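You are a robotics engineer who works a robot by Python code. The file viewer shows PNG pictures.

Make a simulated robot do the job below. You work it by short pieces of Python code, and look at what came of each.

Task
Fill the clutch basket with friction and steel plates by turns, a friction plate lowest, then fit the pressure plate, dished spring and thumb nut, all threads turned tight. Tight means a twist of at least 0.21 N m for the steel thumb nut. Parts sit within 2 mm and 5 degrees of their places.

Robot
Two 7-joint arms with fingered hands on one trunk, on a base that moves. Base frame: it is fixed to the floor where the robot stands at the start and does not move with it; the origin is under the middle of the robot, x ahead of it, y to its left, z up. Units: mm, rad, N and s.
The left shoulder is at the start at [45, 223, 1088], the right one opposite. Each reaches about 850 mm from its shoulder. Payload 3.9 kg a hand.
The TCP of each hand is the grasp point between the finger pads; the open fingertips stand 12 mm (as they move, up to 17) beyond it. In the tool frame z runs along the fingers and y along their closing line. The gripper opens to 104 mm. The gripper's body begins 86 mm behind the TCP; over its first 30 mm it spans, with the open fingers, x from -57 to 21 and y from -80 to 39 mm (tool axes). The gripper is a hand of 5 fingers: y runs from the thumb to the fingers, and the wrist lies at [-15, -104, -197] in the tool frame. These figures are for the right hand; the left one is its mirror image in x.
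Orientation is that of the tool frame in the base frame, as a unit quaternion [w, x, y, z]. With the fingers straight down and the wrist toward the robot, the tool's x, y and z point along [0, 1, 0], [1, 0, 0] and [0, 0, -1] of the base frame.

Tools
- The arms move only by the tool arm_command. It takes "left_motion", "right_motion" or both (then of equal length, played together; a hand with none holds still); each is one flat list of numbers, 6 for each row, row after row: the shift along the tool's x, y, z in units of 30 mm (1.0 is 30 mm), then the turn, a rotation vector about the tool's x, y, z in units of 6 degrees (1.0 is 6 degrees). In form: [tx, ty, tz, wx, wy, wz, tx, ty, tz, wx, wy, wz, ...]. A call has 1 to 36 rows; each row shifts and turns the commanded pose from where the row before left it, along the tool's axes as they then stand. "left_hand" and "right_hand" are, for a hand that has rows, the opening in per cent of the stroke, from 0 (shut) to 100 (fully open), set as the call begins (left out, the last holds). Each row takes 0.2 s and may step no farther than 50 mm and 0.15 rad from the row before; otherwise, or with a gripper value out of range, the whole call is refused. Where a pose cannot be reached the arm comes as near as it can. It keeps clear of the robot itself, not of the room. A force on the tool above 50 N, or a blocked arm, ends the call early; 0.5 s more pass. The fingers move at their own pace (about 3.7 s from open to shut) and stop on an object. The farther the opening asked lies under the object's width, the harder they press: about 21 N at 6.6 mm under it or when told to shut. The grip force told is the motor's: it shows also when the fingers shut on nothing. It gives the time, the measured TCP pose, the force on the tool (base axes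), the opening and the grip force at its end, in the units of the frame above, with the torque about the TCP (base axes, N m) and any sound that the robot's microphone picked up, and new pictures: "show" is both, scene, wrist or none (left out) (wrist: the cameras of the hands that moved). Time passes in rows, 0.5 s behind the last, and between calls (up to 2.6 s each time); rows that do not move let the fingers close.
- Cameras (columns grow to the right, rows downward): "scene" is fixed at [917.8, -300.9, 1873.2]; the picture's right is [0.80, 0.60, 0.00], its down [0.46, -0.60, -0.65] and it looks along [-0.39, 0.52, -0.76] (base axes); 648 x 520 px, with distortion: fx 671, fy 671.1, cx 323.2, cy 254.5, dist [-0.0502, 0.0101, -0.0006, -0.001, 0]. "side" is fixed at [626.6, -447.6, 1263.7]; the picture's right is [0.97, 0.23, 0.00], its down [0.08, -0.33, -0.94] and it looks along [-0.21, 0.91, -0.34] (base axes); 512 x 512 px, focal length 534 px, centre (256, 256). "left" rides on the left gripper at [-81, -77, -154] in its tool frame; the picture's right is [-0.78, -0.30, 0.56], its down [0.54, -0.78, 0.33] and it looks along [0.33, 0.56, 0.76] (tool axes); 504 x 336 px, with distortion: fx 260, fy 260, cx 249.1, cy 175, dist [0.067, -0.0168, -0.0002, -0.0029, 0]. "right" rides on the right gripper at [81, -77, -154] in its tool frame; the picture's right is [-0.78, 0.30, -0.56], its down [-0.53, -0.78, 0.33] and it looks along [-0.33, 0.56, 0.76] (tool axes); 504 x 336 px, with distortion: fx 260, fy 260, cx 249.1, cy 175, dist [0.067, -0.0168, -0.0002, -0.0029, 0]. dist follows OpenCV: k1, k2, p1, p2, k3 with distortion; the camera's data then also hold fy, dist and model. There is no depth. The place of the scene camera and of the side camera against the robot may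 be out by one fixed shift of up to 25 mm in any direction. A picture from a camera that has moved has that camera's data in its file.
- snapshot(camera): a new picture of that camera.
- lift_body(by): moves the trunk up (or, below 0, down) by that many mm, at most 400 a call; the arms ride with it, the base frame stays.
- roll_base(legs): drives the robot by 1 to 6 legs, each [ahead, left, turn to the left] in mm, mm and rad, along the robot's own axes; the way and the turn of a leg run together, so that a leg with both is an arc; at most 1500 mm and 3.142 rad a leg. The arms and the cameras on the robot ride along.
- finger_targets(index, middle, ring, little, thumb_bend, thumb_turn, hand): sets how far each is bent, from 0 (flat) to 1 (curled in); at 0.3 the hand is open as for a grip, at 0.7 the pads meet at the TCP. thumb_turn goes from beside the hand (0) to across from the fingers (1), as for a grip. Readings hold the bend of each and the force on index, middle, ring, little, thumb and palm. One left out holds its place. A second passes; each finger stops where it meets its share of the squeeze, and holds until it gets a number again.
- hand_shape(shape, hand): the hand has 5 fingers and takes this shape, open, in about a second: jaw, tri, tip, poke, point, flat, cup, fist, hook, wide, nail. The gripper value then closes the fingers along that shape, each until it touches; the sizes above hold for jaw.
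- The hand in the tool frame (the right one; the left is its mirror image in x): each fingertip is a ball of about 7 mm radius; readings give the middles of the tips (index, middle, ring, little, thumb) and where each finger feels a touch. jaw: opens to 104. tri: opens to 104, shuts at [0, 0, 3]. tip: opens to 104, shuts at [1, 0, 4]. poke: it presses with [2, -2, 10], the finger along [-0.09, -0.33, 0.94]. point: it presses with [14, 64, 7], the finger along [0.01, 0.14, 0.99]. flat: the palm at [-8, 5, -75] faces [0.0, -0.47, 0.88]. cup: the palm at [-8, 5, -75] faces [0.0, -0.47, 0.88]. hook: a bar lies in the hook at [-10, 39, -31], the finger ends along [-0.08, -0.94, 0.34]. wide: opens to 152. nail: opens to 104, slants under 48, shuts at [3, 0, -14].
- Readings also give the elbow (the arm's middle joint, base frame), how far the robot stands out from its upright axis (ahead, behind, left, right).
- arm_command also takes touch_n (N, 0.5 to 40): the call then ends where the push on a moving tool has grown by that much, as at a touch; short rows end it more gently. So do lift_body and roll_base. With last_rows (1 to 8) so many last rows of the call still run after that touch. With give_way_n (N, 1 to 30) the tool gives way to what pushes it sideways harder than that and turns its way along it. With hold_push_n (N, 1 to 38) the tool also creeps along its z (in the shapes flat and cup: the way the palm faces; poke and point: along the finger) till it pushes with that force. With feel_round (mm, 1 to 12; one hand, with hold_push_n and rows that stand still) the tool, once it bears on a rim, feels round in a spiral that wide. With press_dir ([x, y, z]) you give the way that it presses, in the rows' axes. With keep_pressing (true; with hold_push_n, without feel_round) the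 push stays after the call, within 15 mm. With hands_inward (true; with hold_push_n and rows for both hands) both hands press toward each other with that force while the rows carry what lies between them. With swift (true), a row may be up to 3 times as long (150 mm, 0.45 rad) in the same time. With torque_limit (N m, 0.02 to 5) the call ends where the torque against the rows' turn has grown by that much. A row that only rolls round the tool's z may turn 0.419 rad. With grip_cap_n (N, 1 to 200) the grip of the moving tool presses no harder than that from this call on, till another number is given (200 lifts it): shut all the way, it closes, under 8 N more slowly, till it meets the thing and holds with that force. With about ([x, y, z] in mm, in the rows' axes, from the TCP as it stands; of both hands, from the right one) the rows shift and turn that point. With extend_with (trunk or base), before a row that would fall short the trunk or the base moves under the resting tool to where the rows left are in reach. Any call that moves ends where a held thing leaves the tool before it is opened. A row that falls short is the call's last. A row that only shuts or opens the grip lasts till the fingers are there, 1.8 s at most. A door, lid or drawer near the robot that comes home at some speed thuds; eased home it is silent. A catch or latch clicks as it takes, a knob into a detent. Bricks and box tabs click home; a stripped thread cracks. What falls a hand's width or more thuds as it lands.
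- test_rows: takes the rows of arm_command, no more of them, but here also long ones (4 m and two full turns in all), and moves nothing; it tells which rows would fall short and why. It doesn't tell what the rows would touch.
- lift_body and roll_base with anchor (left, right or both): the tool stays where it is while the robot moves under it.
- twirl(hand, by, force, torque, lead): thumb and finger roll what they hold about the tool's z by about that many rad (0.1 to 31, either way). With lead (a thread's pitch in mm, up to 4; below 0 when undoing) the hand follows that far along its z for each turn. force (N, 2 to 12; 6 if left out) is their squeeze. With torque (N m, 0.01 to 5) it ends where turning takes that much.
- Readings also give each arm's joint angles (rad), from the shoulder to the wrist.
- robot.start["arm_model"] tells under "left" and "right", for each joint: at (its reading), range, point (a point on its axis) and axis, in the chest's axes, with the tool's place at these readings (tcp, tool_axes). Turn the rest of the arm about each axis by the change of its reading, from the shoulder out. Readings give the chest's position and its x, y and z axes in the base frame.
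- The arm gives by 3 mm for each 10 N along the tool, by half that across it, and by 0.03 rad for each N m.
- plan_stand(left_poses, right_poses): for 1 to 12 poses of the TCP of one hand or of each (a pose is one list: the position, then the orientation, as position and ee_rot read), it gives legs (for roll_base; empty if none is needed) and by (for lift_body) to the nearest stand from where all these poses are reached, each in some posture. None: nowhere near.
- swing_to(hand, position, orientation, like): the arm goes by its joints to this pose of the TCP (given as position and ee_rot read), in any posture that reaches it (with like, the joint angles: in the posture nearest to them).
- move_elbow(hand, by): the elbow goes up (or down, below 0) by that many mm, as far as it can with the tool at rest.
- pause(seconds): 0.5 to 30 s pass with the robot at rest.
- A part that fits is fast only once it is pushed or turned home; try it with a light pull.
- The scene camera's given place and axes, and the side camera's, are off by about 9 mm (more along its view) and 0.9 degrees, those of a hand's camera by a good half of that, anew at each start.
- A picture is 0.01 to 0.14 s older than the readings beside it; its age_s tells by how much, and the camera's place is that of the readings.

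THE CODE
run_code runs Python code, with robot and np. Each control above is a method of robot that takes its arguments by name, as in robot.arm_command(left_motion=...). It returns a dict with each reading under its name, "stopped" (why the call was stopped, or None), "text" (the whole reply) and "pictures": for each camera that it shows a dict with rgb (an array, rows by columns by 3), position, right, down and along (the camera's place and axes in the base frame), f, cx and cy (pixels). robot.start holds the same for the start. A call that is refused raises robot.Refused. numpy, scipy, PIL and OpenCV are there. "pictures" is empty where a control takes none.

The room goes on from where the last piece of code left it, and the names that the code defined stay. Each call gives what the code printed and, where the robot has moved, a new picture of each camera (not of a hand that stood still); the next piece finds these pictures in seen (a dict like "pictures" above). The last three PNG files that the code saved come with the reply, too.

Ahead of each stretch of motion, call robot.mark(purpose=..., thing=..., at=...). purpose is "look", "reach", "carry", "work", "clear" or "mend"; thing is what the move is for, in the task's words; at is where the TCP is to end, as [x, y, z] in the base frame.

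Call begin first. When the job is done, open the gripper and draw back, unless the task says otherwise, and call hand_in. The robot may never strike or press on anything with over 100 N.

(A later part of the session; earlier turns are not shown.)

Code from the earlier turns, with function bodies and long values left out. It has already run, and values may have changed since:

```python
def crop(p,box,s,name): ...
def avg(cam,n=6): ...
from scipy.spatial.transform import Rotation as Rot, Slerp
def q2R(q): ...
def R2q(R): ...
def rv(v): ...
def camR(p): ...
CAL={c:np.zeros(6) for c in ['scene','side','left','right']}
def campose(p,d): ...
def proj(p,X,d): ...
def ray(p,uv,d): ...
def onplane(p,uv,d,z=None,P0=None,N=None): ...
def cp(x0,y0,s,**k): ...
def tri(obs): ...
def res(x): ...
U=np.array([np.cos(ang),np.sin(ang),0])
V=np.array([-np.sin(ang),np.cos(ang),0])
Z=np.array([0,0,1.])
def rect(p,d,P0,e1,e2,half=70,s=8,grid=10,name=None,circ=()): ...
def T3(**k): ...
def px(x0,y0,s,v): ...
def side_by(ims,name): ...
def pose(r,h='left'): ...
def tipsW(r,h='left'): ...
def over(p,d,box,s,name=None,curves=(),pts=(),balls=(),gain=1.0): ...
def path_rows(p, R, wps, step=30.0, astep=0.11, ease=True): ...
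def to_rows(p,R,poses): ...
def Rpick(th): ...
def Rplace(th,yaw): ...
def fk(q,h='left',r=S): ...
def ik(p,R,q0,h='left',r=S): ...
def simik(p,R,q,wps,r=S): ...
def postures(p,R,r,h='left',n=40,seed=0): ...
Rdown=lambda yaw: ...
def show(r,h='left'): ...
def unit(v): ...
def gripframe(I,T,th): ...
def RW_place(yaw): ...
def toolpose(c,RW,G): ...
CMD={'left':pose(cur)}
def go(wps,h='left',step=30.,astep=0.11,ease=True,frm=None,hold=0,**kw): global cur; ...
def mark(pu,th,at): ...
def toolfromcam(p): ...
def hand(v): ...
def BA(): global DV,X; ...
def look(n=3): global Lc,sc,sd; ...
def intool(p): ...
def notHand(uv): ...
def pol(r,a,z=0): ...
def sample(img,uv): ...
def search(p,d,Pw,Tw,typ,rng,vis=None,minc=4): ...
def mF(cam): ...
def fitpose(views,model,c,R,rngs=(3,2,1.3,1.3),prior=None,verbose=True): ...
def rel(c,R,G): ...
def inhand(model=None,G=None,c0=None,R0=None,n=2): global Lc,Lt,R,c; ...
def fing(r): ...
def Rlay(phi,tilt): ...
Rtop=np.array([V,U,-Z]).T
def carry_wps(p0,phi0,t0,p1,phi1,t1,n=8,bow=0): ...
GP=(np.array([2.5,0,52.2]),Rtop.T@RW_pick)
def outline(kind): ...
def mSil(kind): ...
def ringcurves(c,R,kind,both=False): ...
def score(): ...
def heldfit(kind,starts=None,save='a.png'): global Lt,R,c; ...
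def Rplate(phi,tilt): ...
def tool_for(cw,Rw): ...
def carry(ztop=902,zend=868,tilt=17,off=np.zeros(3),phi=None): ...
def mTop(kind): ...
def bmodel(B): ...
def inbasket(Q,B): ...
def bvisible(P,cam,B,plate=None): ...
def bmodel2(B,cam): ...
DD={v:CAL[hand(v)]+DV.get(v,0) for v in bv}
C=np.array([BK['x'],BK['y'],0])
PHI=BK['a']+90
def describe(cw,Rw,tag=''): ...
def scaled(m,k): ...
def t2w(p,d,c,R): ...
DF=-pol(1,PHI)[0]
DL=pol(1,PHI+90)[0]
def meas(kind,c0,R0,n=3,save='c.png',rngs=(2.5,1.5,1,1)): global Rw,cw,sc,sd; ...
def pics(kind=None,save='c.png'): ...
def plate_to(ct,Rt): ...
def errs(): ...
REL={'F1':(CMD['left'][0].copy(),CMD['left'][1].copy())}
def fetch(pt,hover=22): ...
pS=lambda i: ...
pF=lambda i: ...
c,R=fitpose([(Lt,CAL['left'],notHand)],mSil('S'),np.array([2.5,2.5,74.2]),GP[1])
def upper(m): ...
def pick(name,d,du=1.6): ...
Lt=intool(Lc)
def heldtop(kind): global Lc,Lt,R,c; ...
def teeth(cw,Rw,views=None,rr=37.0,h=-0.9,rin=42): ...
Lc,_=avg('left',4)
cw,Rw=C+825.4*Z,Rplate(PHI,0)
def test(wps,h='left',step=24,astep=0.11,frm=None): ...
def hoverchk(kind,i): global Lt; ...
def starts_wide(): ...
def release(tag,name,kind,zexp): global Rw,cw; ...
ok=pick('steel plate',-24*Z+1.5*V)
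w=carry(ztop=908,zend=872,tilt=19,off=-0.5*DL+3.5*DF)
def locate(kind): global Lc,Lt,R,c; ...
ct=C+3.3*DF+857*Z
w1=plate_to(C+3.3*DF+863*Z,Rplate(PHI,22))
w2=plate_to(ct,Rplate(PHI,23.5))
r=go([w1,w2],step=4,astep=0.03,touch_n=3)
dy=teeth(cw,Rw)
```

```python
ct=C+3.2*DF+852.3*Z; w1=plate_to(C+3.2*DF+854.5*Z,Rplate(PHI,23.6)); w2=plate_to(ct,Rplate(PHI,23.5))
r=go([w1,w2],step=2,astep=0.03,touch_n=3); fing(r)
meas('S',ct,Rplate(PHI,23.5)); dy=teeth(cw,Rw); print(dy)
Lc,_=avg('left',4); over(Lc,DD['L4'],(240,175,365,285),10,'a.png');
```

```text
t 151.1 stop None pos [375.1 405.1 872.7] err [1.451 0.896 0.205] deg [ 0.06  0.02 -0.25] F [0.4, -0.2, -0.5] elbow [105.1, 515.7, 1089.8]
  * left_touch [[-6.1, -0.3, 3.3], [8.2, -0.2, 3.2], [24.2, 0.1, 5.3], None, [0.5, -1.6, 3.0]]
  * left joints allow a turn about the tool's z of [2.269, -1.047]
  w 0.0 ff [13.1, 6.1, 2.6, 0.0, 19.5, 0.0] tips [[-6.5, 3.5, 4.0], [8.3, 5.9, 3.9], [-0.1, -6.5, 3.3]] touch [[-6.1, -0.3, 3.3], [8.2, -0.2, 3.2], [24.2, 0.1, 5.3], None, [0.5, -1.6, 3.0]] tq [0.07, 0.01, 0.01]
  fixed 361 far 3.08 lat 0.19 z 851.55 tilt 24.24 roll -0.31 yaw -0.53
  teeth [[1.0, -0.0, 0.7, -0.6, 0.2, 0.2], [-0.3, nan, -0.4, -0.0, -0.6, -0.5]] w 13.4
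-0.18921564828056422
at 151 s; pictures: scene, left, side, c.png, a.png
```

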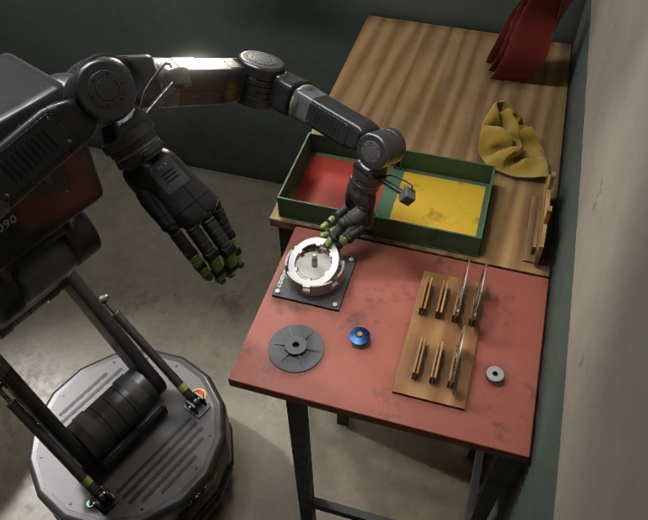

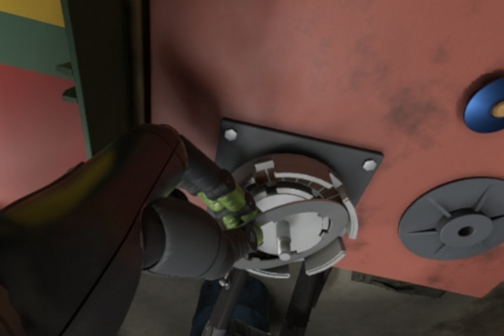

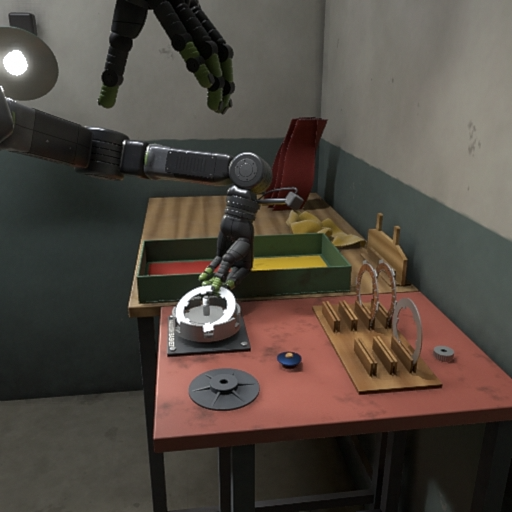

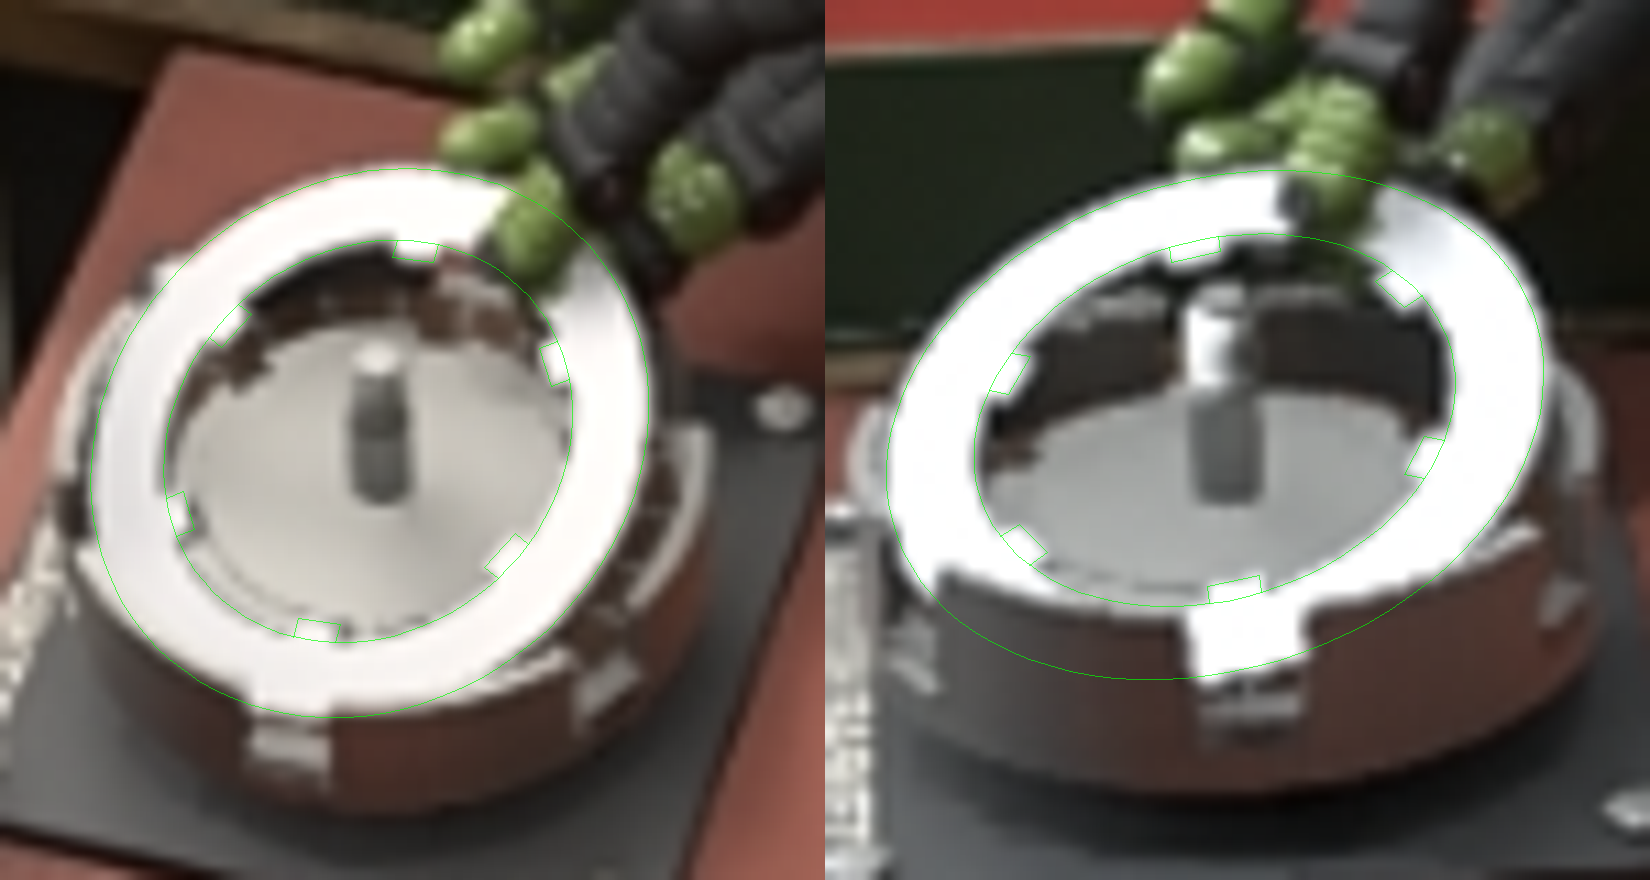

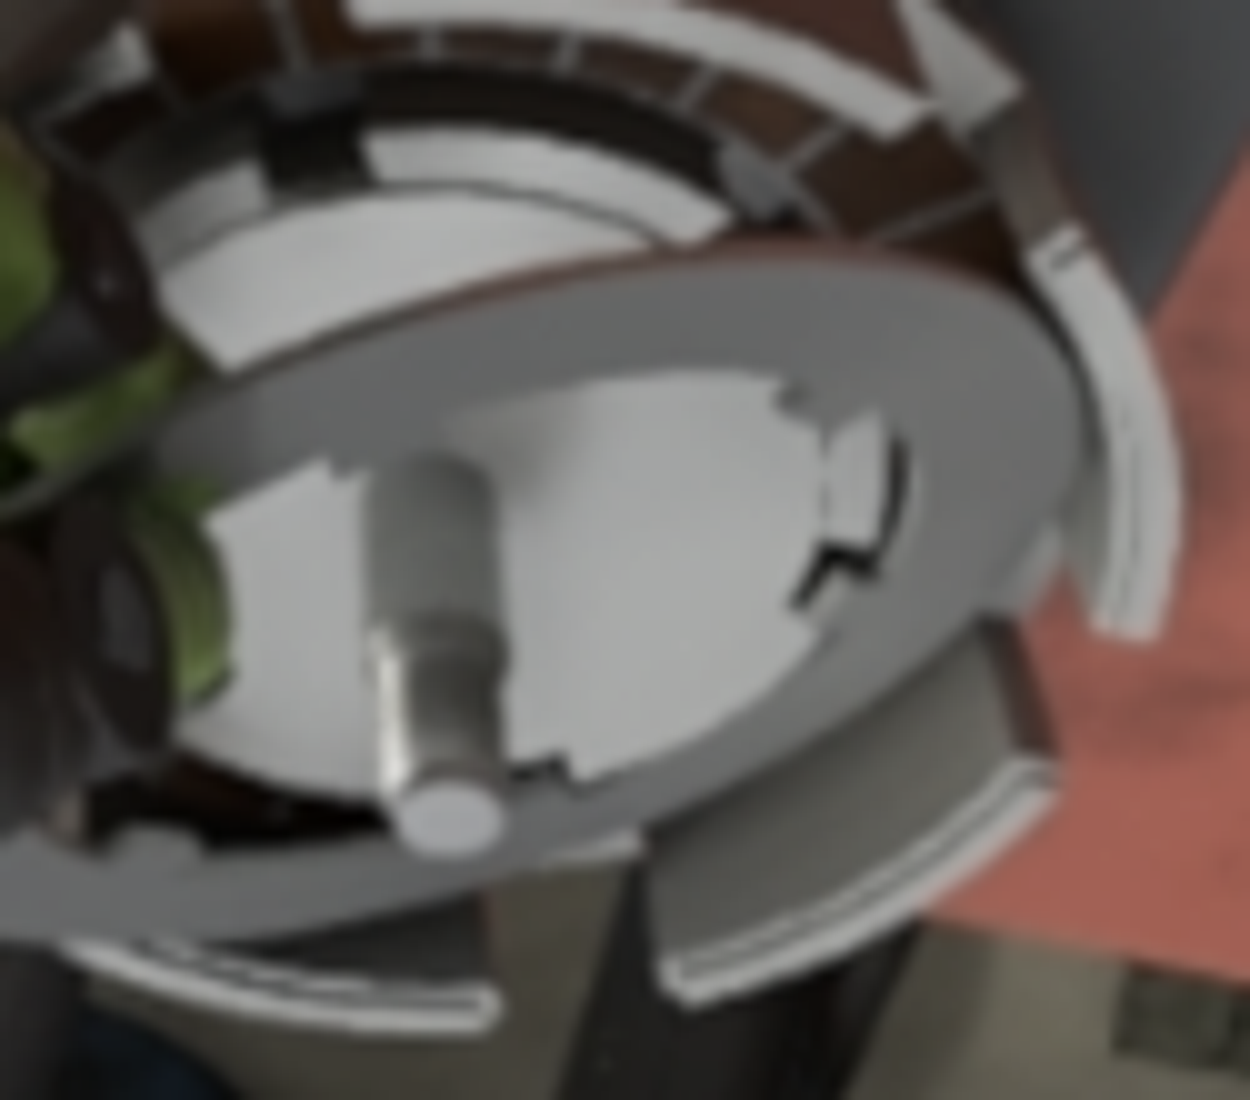

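```python
ct=C+3.6*DF+851.4*Z; w2=plate_to(ct,Rplate(PHI,24.2))
r=go([w2],step=2,astep=0.007); fing(r)
meas('S',ct,Rplate(PHI,24.2)); dy=teeth(cw,Rw); print(dy)
Lc,_=avg('left',4); over(Lc,DD['L4'],(240,175,365,285),10,'a.png');
```

```text
t 151.8 stop None pos [372.6 403.3 873.1] err [-0.659 -0.475  0.769] deg [ 0.46  0.2  -0.25] F [1.3, 0.1, -1.1] elbow [105.4, 517.7, 1091.2]
  * left_touch [[-6.1, 0.0, 3.9], [10.8, -0.3, 3.5], [24.4, -0.2, 5.2], None, [0.3, -2.1, 2.9]]
  * left joints allow a turn about the tool's z of [2.269, -1.047]
  w 0.0 ff [13.5, 5.4, 3.0, 0.1, 19.3, 0.0] tips [[-6.5, 3.5, 4.0], [11.5, 4.9, 5.0], [-0.1, -6.5, 3.3]] touch [[-6.1, 0.0, 3.9], [10.8, -0.3, 3.5], [24.4, -0.2, 5.2], None, [0.3, -2.1, 2.9]] tq [0.0, -0.03, 0.01]
  fixed 363 far 3.52 lat 0.66 z 851.46 tilt 24.35 roll -0.27 yaw 0.64
  teeth [[1.5, 0.3, -0.1, -0.7, 0.5, 0.5], [-0.1, -0.5, -0.1, 0.3, -1.6, -0.3]] w 13.4
-0.2066703805097337
at 152 s; pictures: scene, side, c.png, a.png
```

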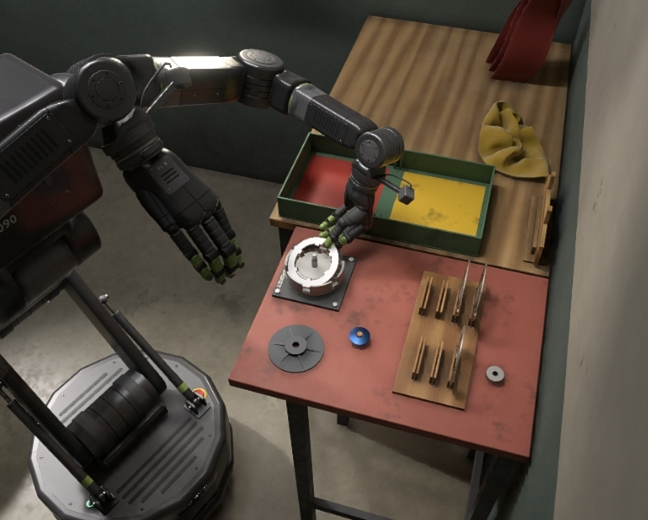

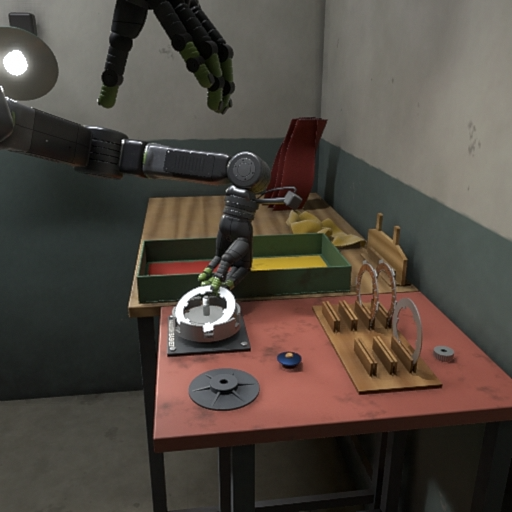

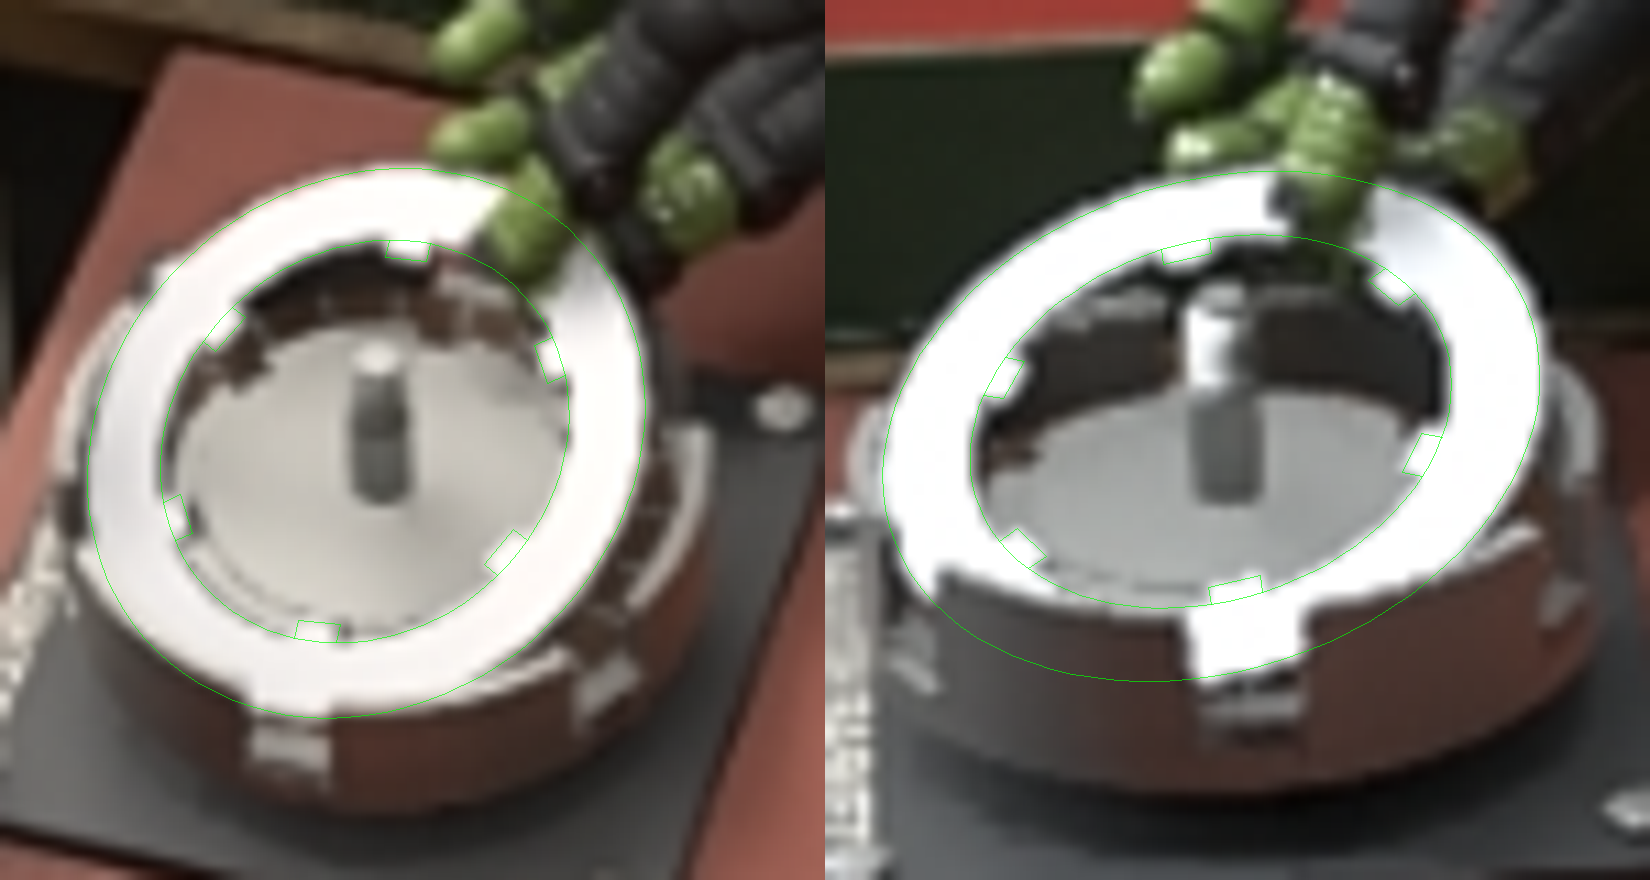

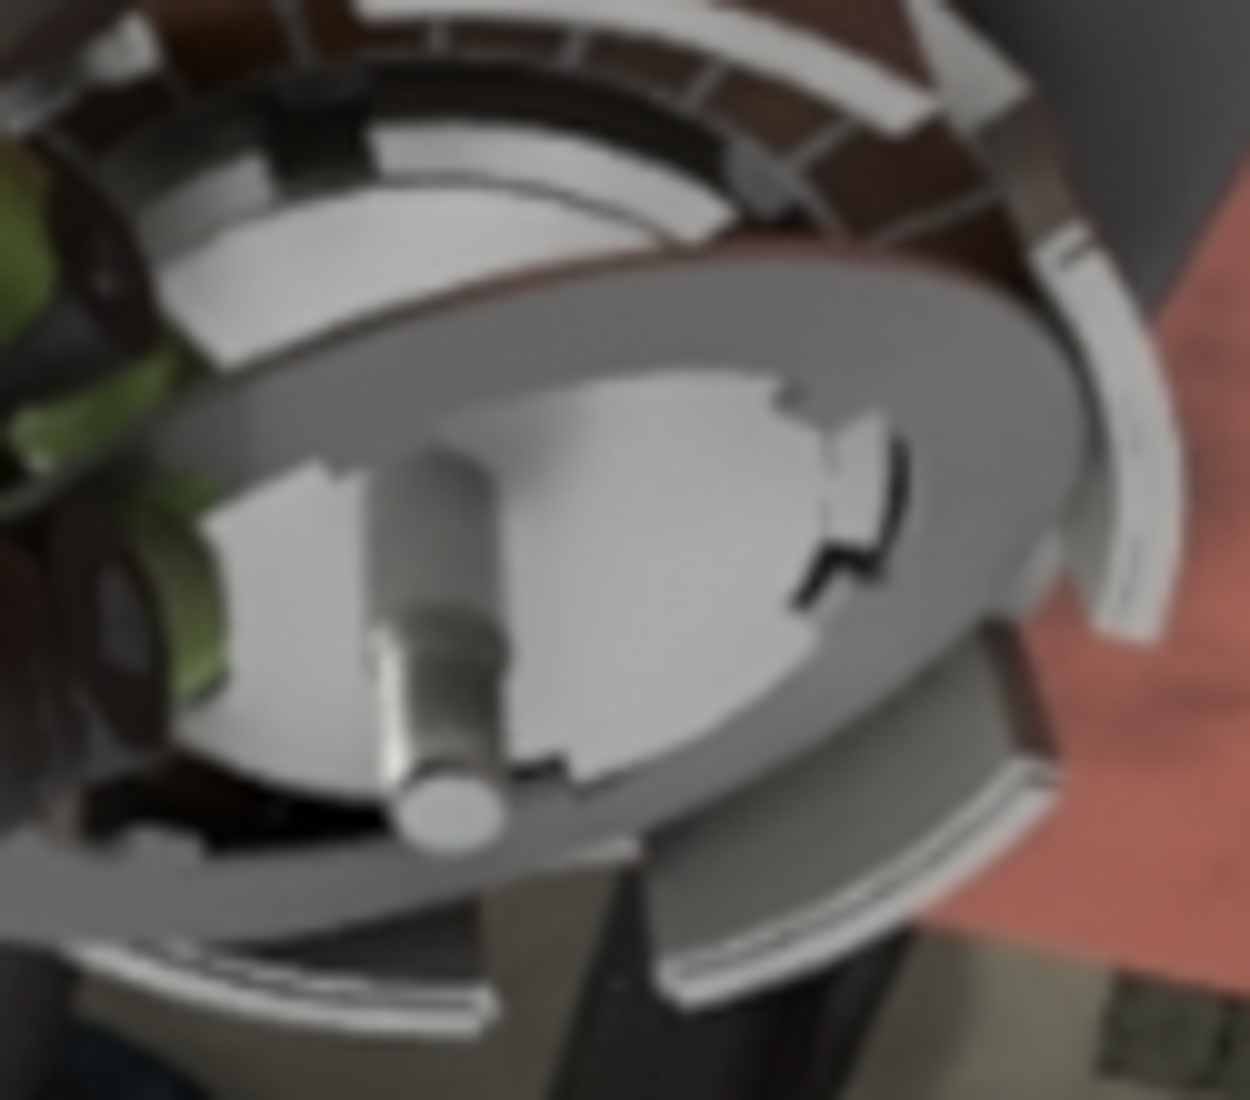

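```python
def release(tag,name,kind,zexp,dl=0.,chk=False):
    global cw,Rw
    REL[tag]=CMD['left']; p_,R_=CMD['left']
    mark('clear',name,p_-24*DF-3*Z)
    r=robot.finger_targets(thumb_bend=0.6,hand='left'); fing(r)
    if chk:
        meas(kind,cw,Rw,save=None); f_,l_,y_=errs(); dl=float(np.clip(-(l_+np.radians(y_)*47),-2,2)); print('dl',dl)
    p_=p_+dl*DL
    r=go([(p_-5*DF+0.5*Z,R_),(p_-16*DF-4*Z,R_),(p_-24*DF-3*Z,R_)],step=5); fing(r)
    look(3); cw,Rw=C+zexp*Z,Rplate(PHI,0); pics(kind); over(Lc,DD['L4'],(225,165,380,310),8,'a.png')
release('S2','steel plate','S',830.3,chk=True)
```

```text
w 11.4 ff [0.3, 0.0, 0.0, 0.1, 0.0, 0.0] tips [[-5.5, 4.3, 5.1], [10.8, 4.5, 4.5], [1.2, -23.2, 3.9]] touch None tq [0.02, 0.05, 0.03]
  fixed 363 far 4.42 lat 0.51 z 852.70 tilt 26.03 roll -0.71 yaw 0.57
dl -0.9815596692599723
t 154.8 stop None pos [377.7 427.2 869.4] err [-0.243 -0.134  0.069] deg [ 0.34  0.07 -0.02] F [0.6, -0.3, -0.3] elbow [112.5, 514.8, 1086.8]
  * left joints allow a turn about the tool's z of [2.094, -0.873]
  w 10.1 ff [0.0, 0.0, 0.0, 0.0, 0.1, 0.1] tips [[-5.9, 2.6, 3.5], [10.8, 4.5, 4.5], [1.1, -19.2, 3.6]] touch None tq [0.01, -0.01, -0.02]
at 155 s; pictures: scene, left, side, c.png, a.png
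```

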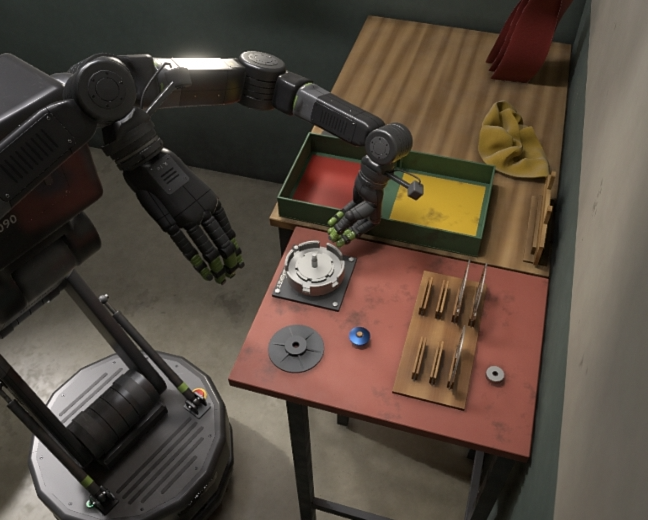

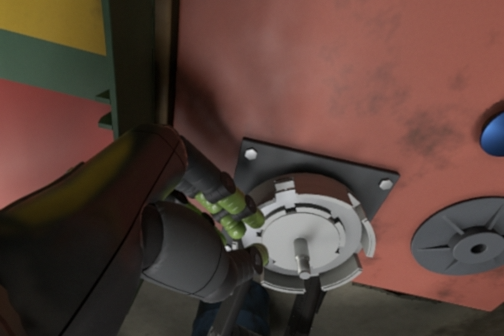

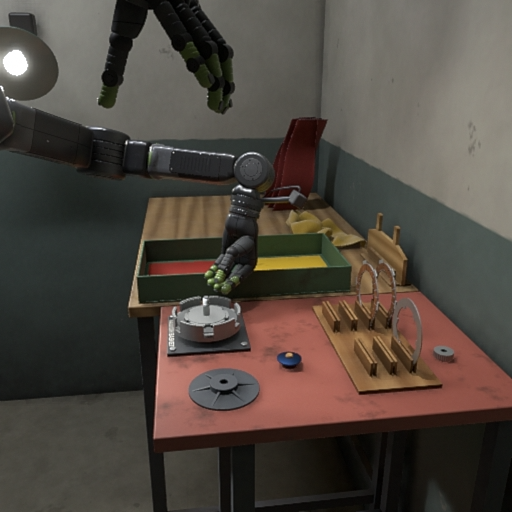

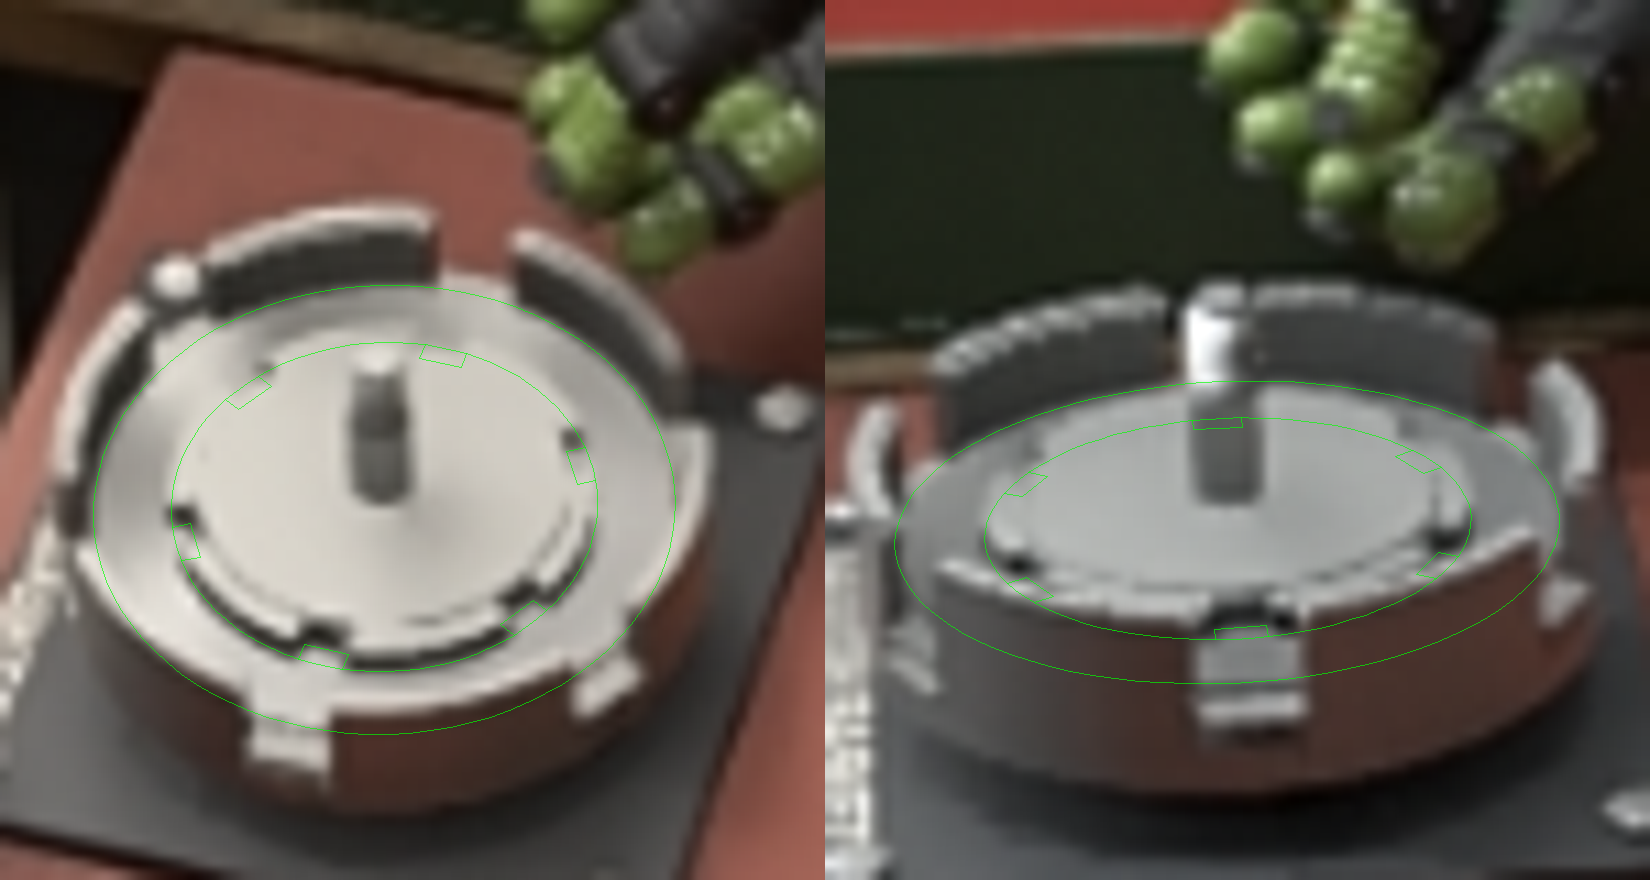

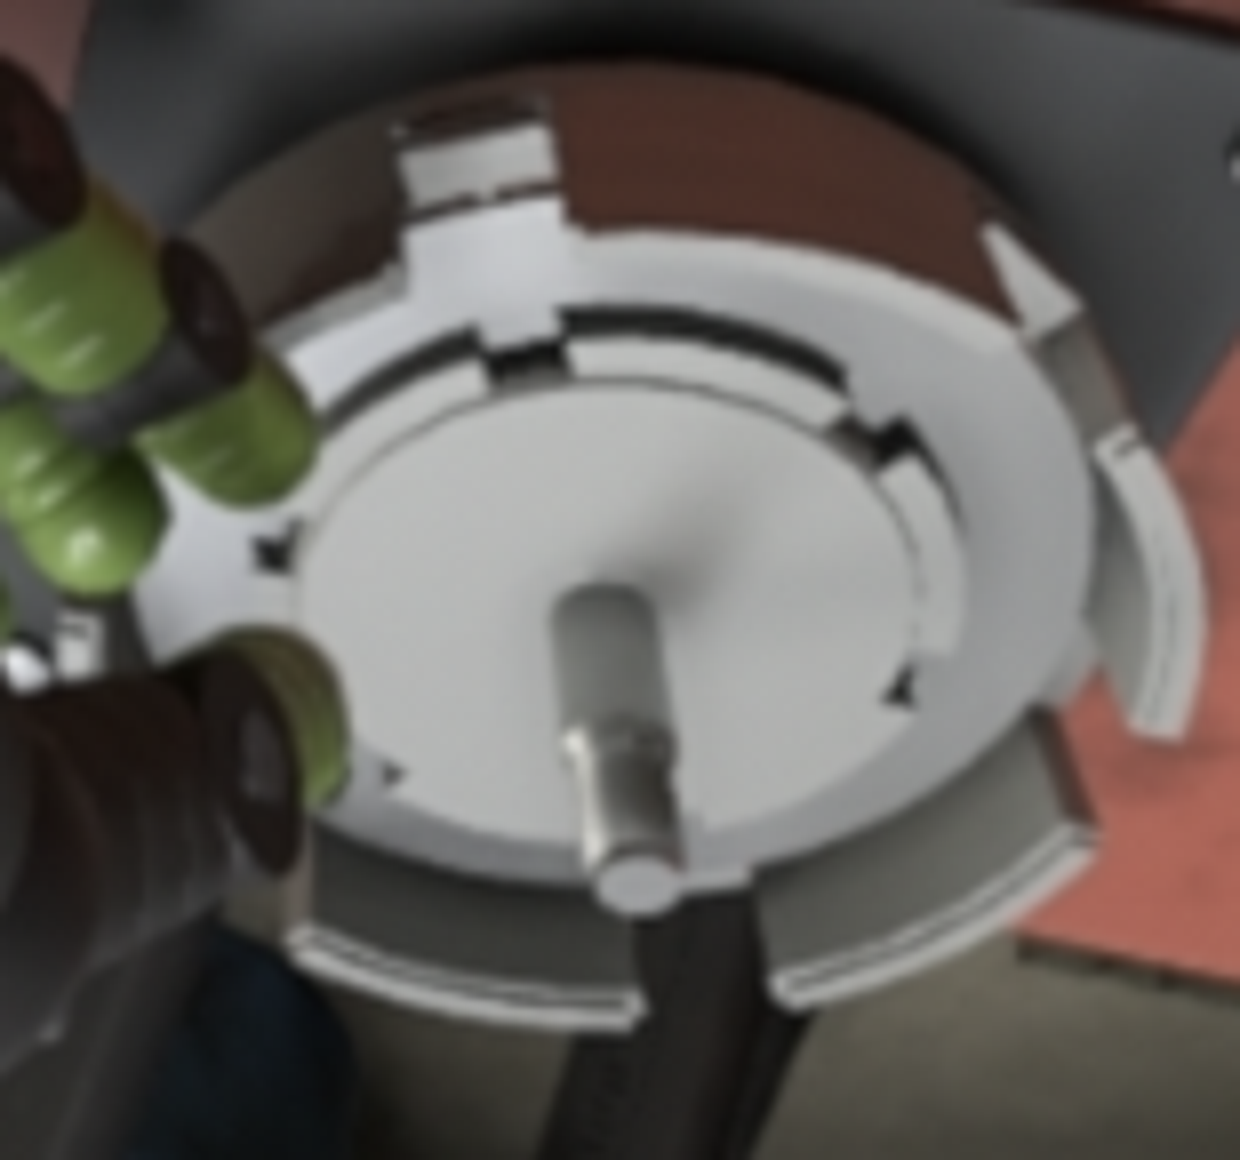

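```python
pt=pF(2)-0.8*U+0.8*V-2*Z
w=fetch(pt,hover=24); t=test(w+[(pt,Rtop)])
if 'every row' in t['text']:
    mark('reach','friction plate',pt)
    r=go(w,step=24,astep=0.11,left_hand=8.5); fing(r); hoverchk('F',2)
```

```text
every row is in reach
left fingertips at the last pose, as now bent (base frame): [[642.0, 465.0, 910.0], [637.0, 481.0, 910.0], [628.0, 495.0, 914.0], [623.0, 510.0, 926.0], [618.0, 463.0, 911.0]]
t 158.5 stop None pos [638.2 469.4 936.6] err [ 1.115 -0.736  0.1  ] deg [0.13 0.19 0.04] F [0.4, -0.1, 0.2] elbow [232.5, 450.0, 1101.8]
  * left joints allow a turn about the tool's z of [0.873, -1.222]
  w 14.1 ff [0.0, 0.0, 0.0, 0.0, 0.0, 0.1] tips [[-5.2, 12.9, 3.9], [11.7, 12.8, 4.2], [-0.4, -14.8, 3.2]] touch None tq [-0.01, -0.02, 0.0]
pred [ 1.758  1.588 74.636]
  rack 116 [ 3.084  2.355 77.417] top [ 3.443  3.575 30.435] [ 1.485 -0.444  0.474]
  rack 116 [ 3.005  2.089 76.734] top [ 3.229  3.284 29.749] [ 1.456 -0.278  0.374]
  rack 115 [ 3.032  2.02  76.673] top [ 3.199  3.205 29.688] [ 1.444 -0.207  0.273]
tips UVZ [[777.5 202.3 932.7]
 [777.4 219.2 932.4]
 [778.9 235.9 935.7]
 [779.9 250.8 949.3]
 [749.8 207.1 933.4]]
at 158 s; pictures: scene, left, side, c.png
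```

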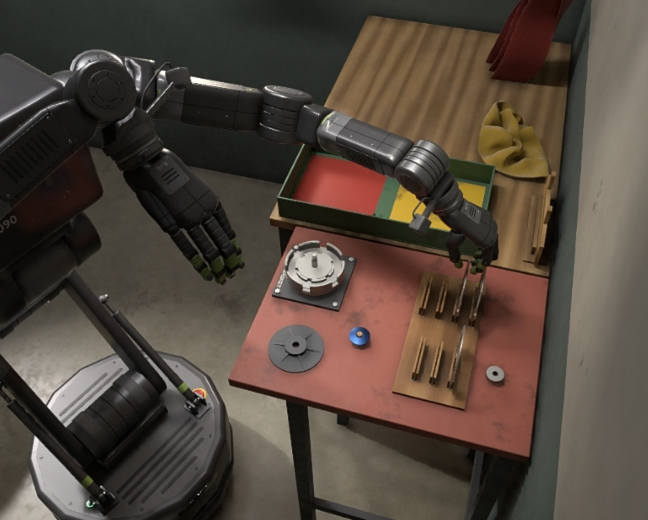

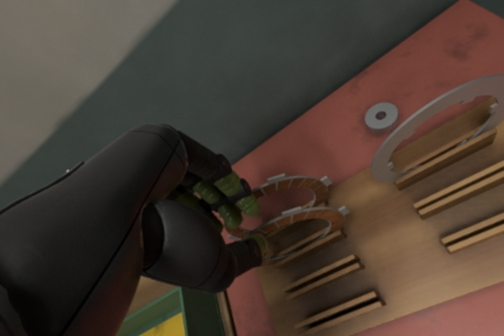

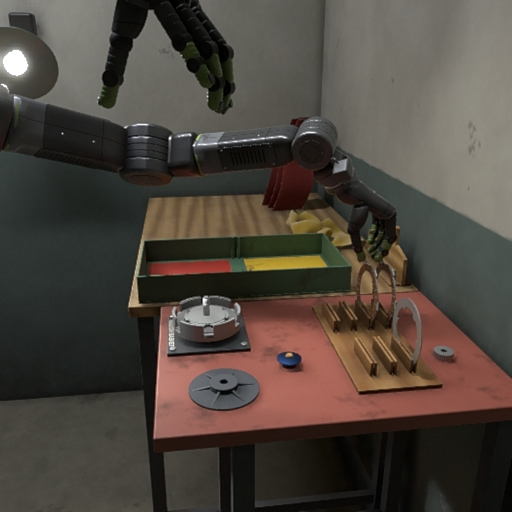

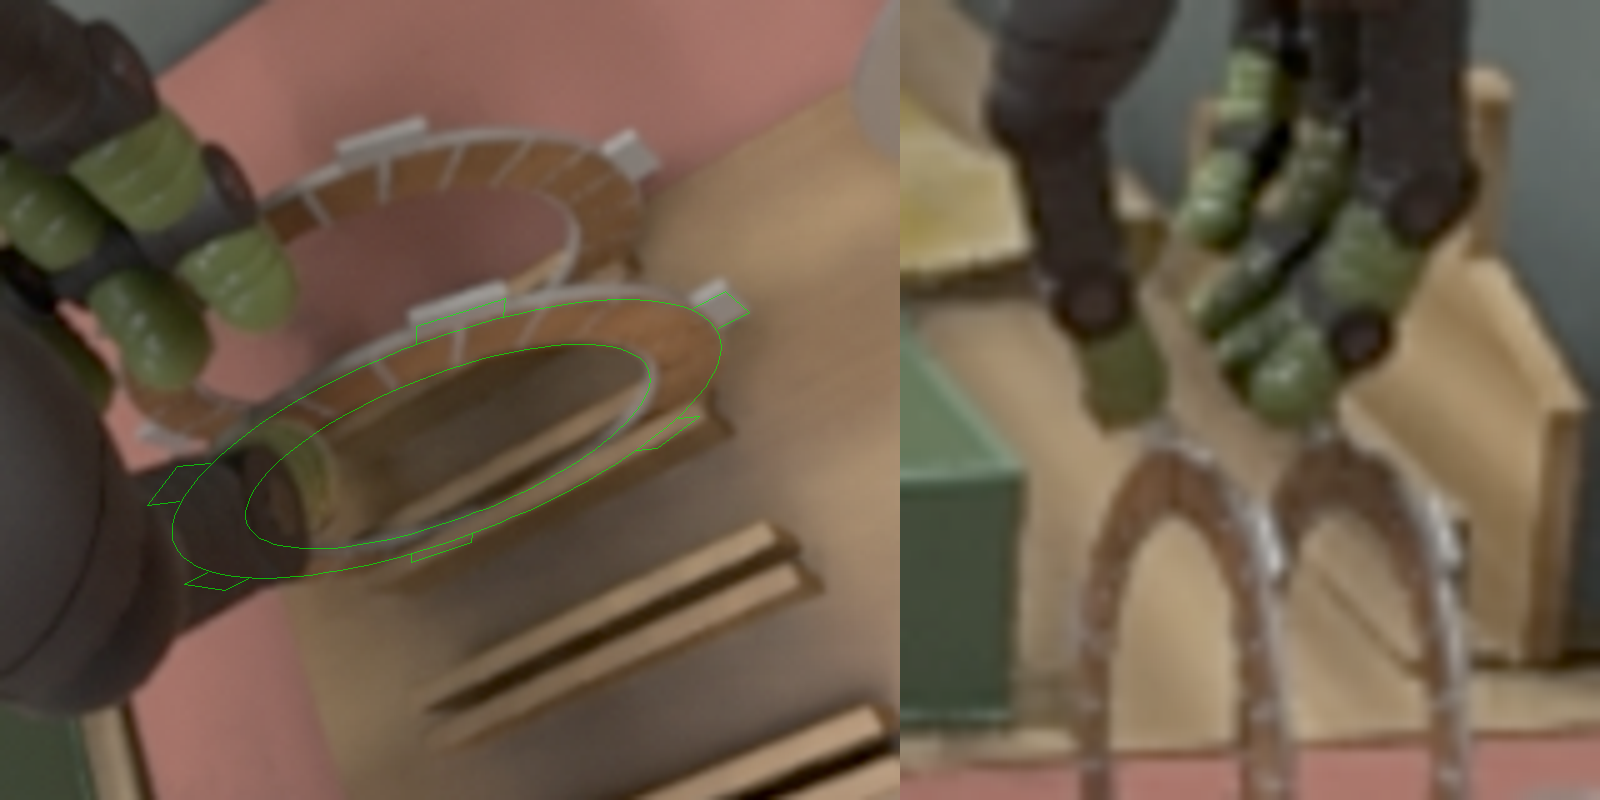

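```python
ok=pick('friction plate',-24*Z+0.5*V-1.2*U); print(ok)
look(3); heldfit('F',starts_wide())
```

```text
t 159.9 stop None pos [635.7 470.7 914. ] err [-0.085  0.531  1.5  ] deg [0.16 0.03 0.04] F [0.0, -0.1, 0.1] elbow [229.9, 445.4, 1093.7]
  * left joints allow a turn about the tool's z of [0.873, -1.222]
  w 14.1 ff [0.1, 0.2, 0.1, 0.0, 0.0, 0.0] tips [[-5.2, 12.9, 3.9], [11.7, 12.8, 4.2], [-0.4, -14.8, 3.2]] touch None tq [0.02, -0.03, 0.0]
t 161.4 stop None pos [636.3 471.2 912.9] err [-0.977  0.454  0.4  ] deg [ 0.22  0.12 -0.12] F [0.0, 0.14, 0.25] elbow [231.7, 444.3, 1091.9]
  * left_touch [[-6.5, 0.8, 2.5], [11.4, 0.0, 3.7], [28.0, 0.2, 1.3], None, [-0.1, -2.8, 1.9]]
  * left joints allow a turn about the tool's z of [0.873, -1.222]
  w 0.0 ff [8.8, 5.9, 4.7, 0.1, 19.1, 0.1] tips [[-7.2, 4.9, 2.9], [11.2, 5.0, 4.4], [0.1, -5.9, 1.7]] touch [[-6.5, 0.8, 2.5], [11.4, 0.0, 3.7], [28.0, 0.2, 1.3], None, [-0.1, -2.8, 1.9]] tq [0.02, -0.01, -0.12]
t 163.3 stop None pos [636.5 469.1 946.7] err [-0.777 -1.646  1.2  ] deg [0.16 0.03 0.04] F [-0.2, -1.2, 0.2] elbow [230.4, 447.7, 1104.0]
  * left_touch [[-10.1, 2.0, 3.9], [10.9, -1.2, 3.0], [25.9, -3.4, 0.1], None, [-0.9, -2.6, 2.8]]
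  * left joints allow a turn about the tool's z of [0.873, -1.222]
  w 0.0 ff [13.0, 5.3, 1.9, 0.0, 20.1, 0.0] tips [[-8.9, 6.0, 4.3], [10.7, 4.0, 3.6], [-1.6, -7.0, 1.8]] touch [[-10.1, 2.0, 3.9], [10.9, -1.2, 3.0], [25.9, -3.4, 0.1], None, [-0.9, -2.6, 2.8]] tq [0.04, 0.01, -0.01]
True
  held 143 [-0.539 -4.512 50.303] [ 4.463  0.212 -7.213]
  held 142 [-0.527 -4.505 50.329] [ 4.416  0.213 -7.226]
  held 138 [-0.53  -4.528 50.284] [ 4.526  0.221 -7.168]
at 163 s; pictures: scene, left, side, a.png
```

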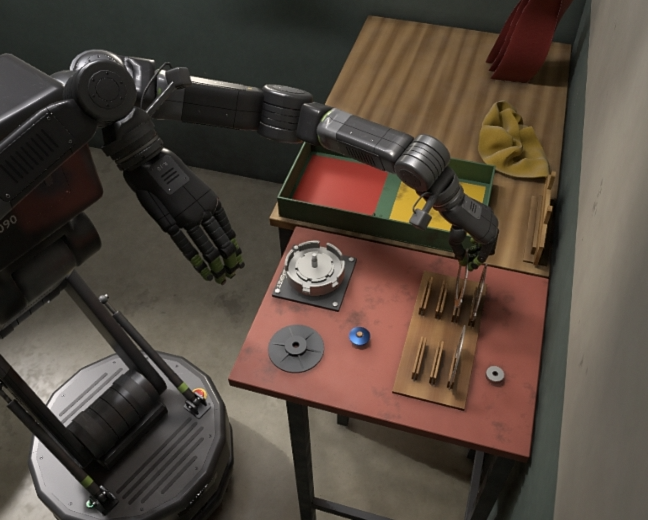

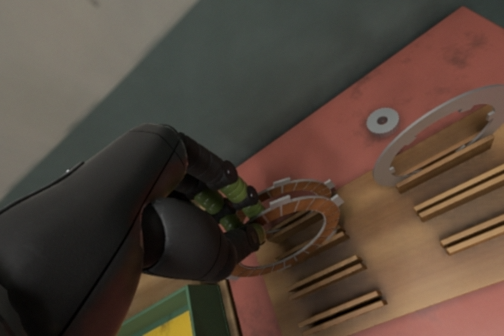

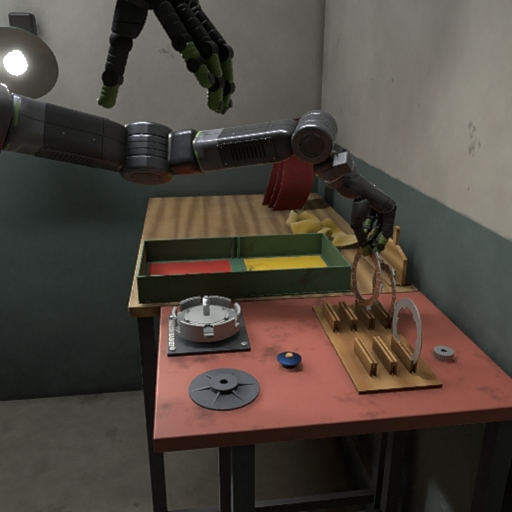

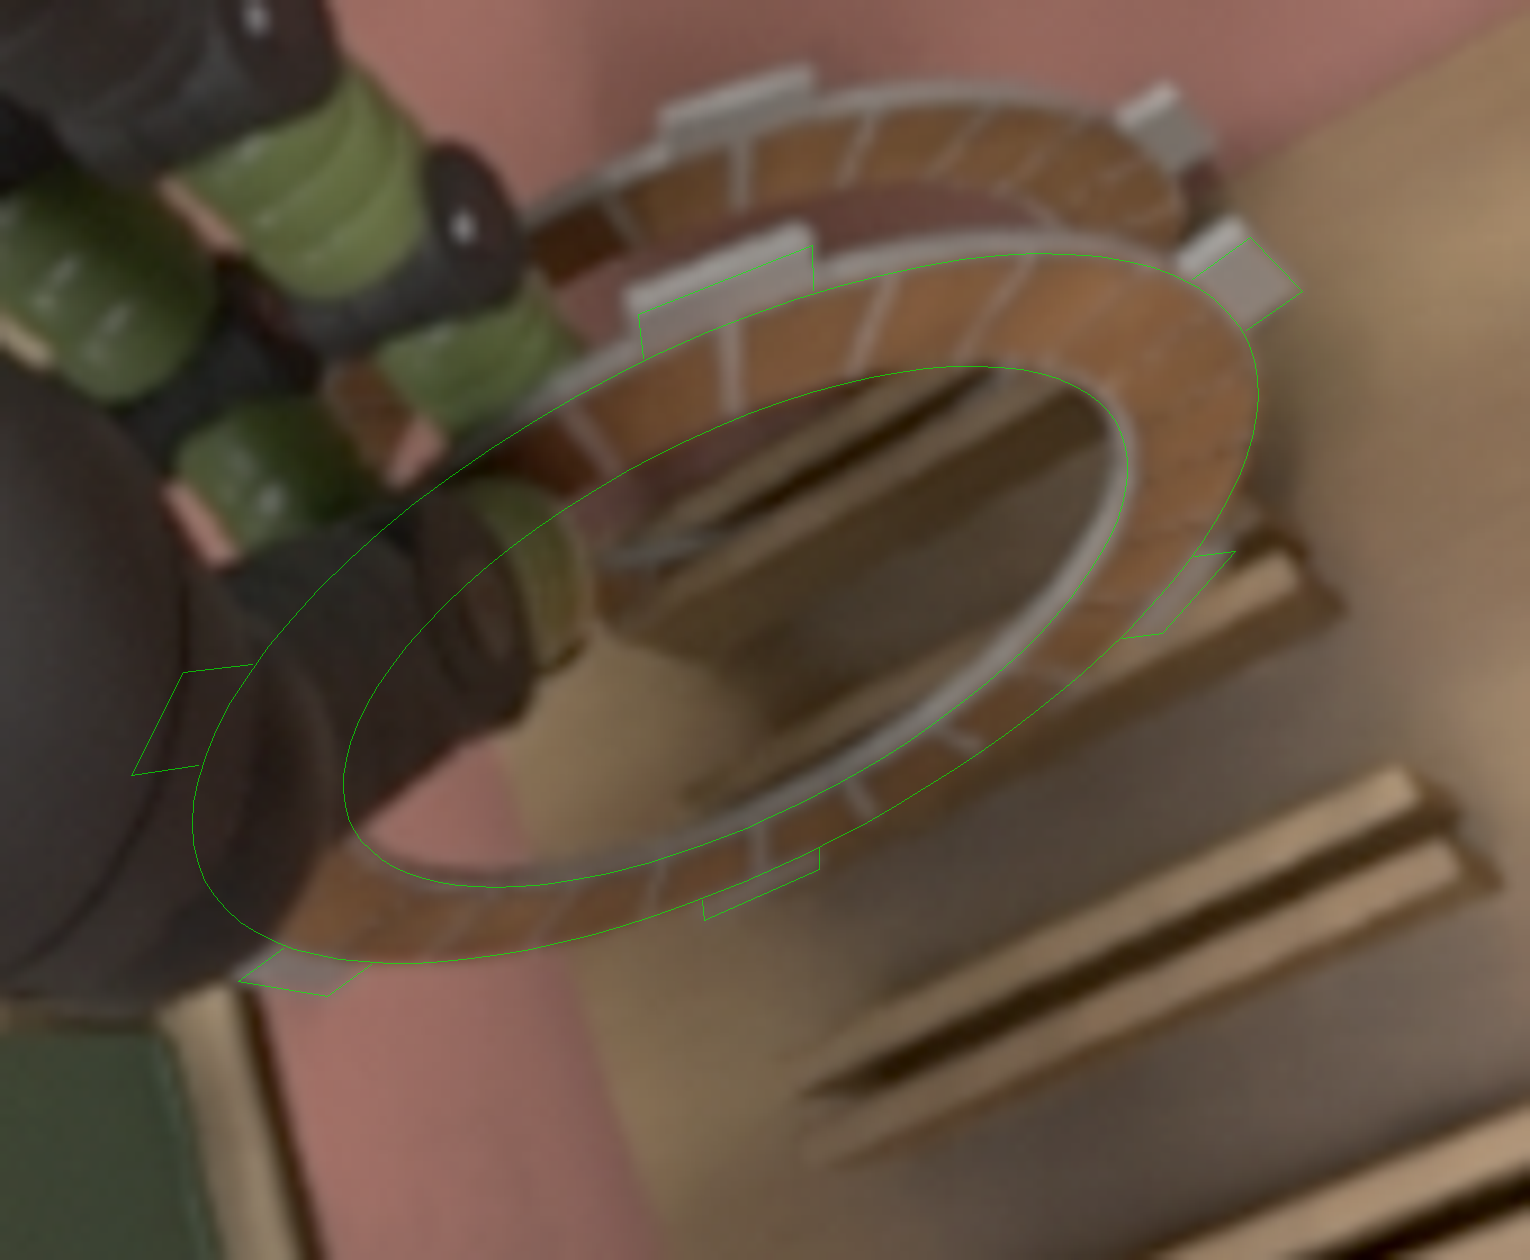

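```python
w=carry(ztop=906,zend=874,tilt=16.5,off=-1.0*DL+3*DF); mark('carry','friction plate',w[-1][0]-16*Z)
r=go(w,step=18,astep=0.09); fing(r); locate('F')
```

```text
t 167.9 stop None pos [372.3 409.3 888.9] err [-0.391 -0.075  1.168] deg [ 0.41 -0.   -0.15] F [0.6, 0.4, -0.6] elbow [65.8, 530.3, 1092.1]
  * left_touch [[-6.2, 2.5, 2.5], [11.1, -0.8, 2.8], [26.5, -4.8, 1.5], None, [0.7, -2.5, 1.5]]
  * left joints allow a turn about the tool's z of [2.269, -0.873]
  w 0.0 ff [11.6, 6.2, 1.1, 0.1, 18.5, 0.0] tips [[-4.8, 5.7, 3.2], [11.8, 3.9, 3.0], [-0.6, -7.4, 1.9]] touch [[-6.2, 2.5, 2.5], [11.1, -0.8, 2.8], [26.5, -4.8, 1.5], None, [0.7, -2.5, 1.5]] tq [0.02, -0.01, 0.04]
  held [np.int64(165), np.int64(163), np.int64(163)] [ 3.008 -3.362 49.757] [ 2.952  2.115 -9.873]
wrist far 2.09 lat 2.81 z 870.82 tilt 18.58 roll -2.12 yaw -1.49
  fixed 453 far 2.37 lat 2.66 z 870.70 tilt 18.70 roll -2.57 yaw -1.02
at 168 s; pictures: scene, left, side, c.png
```

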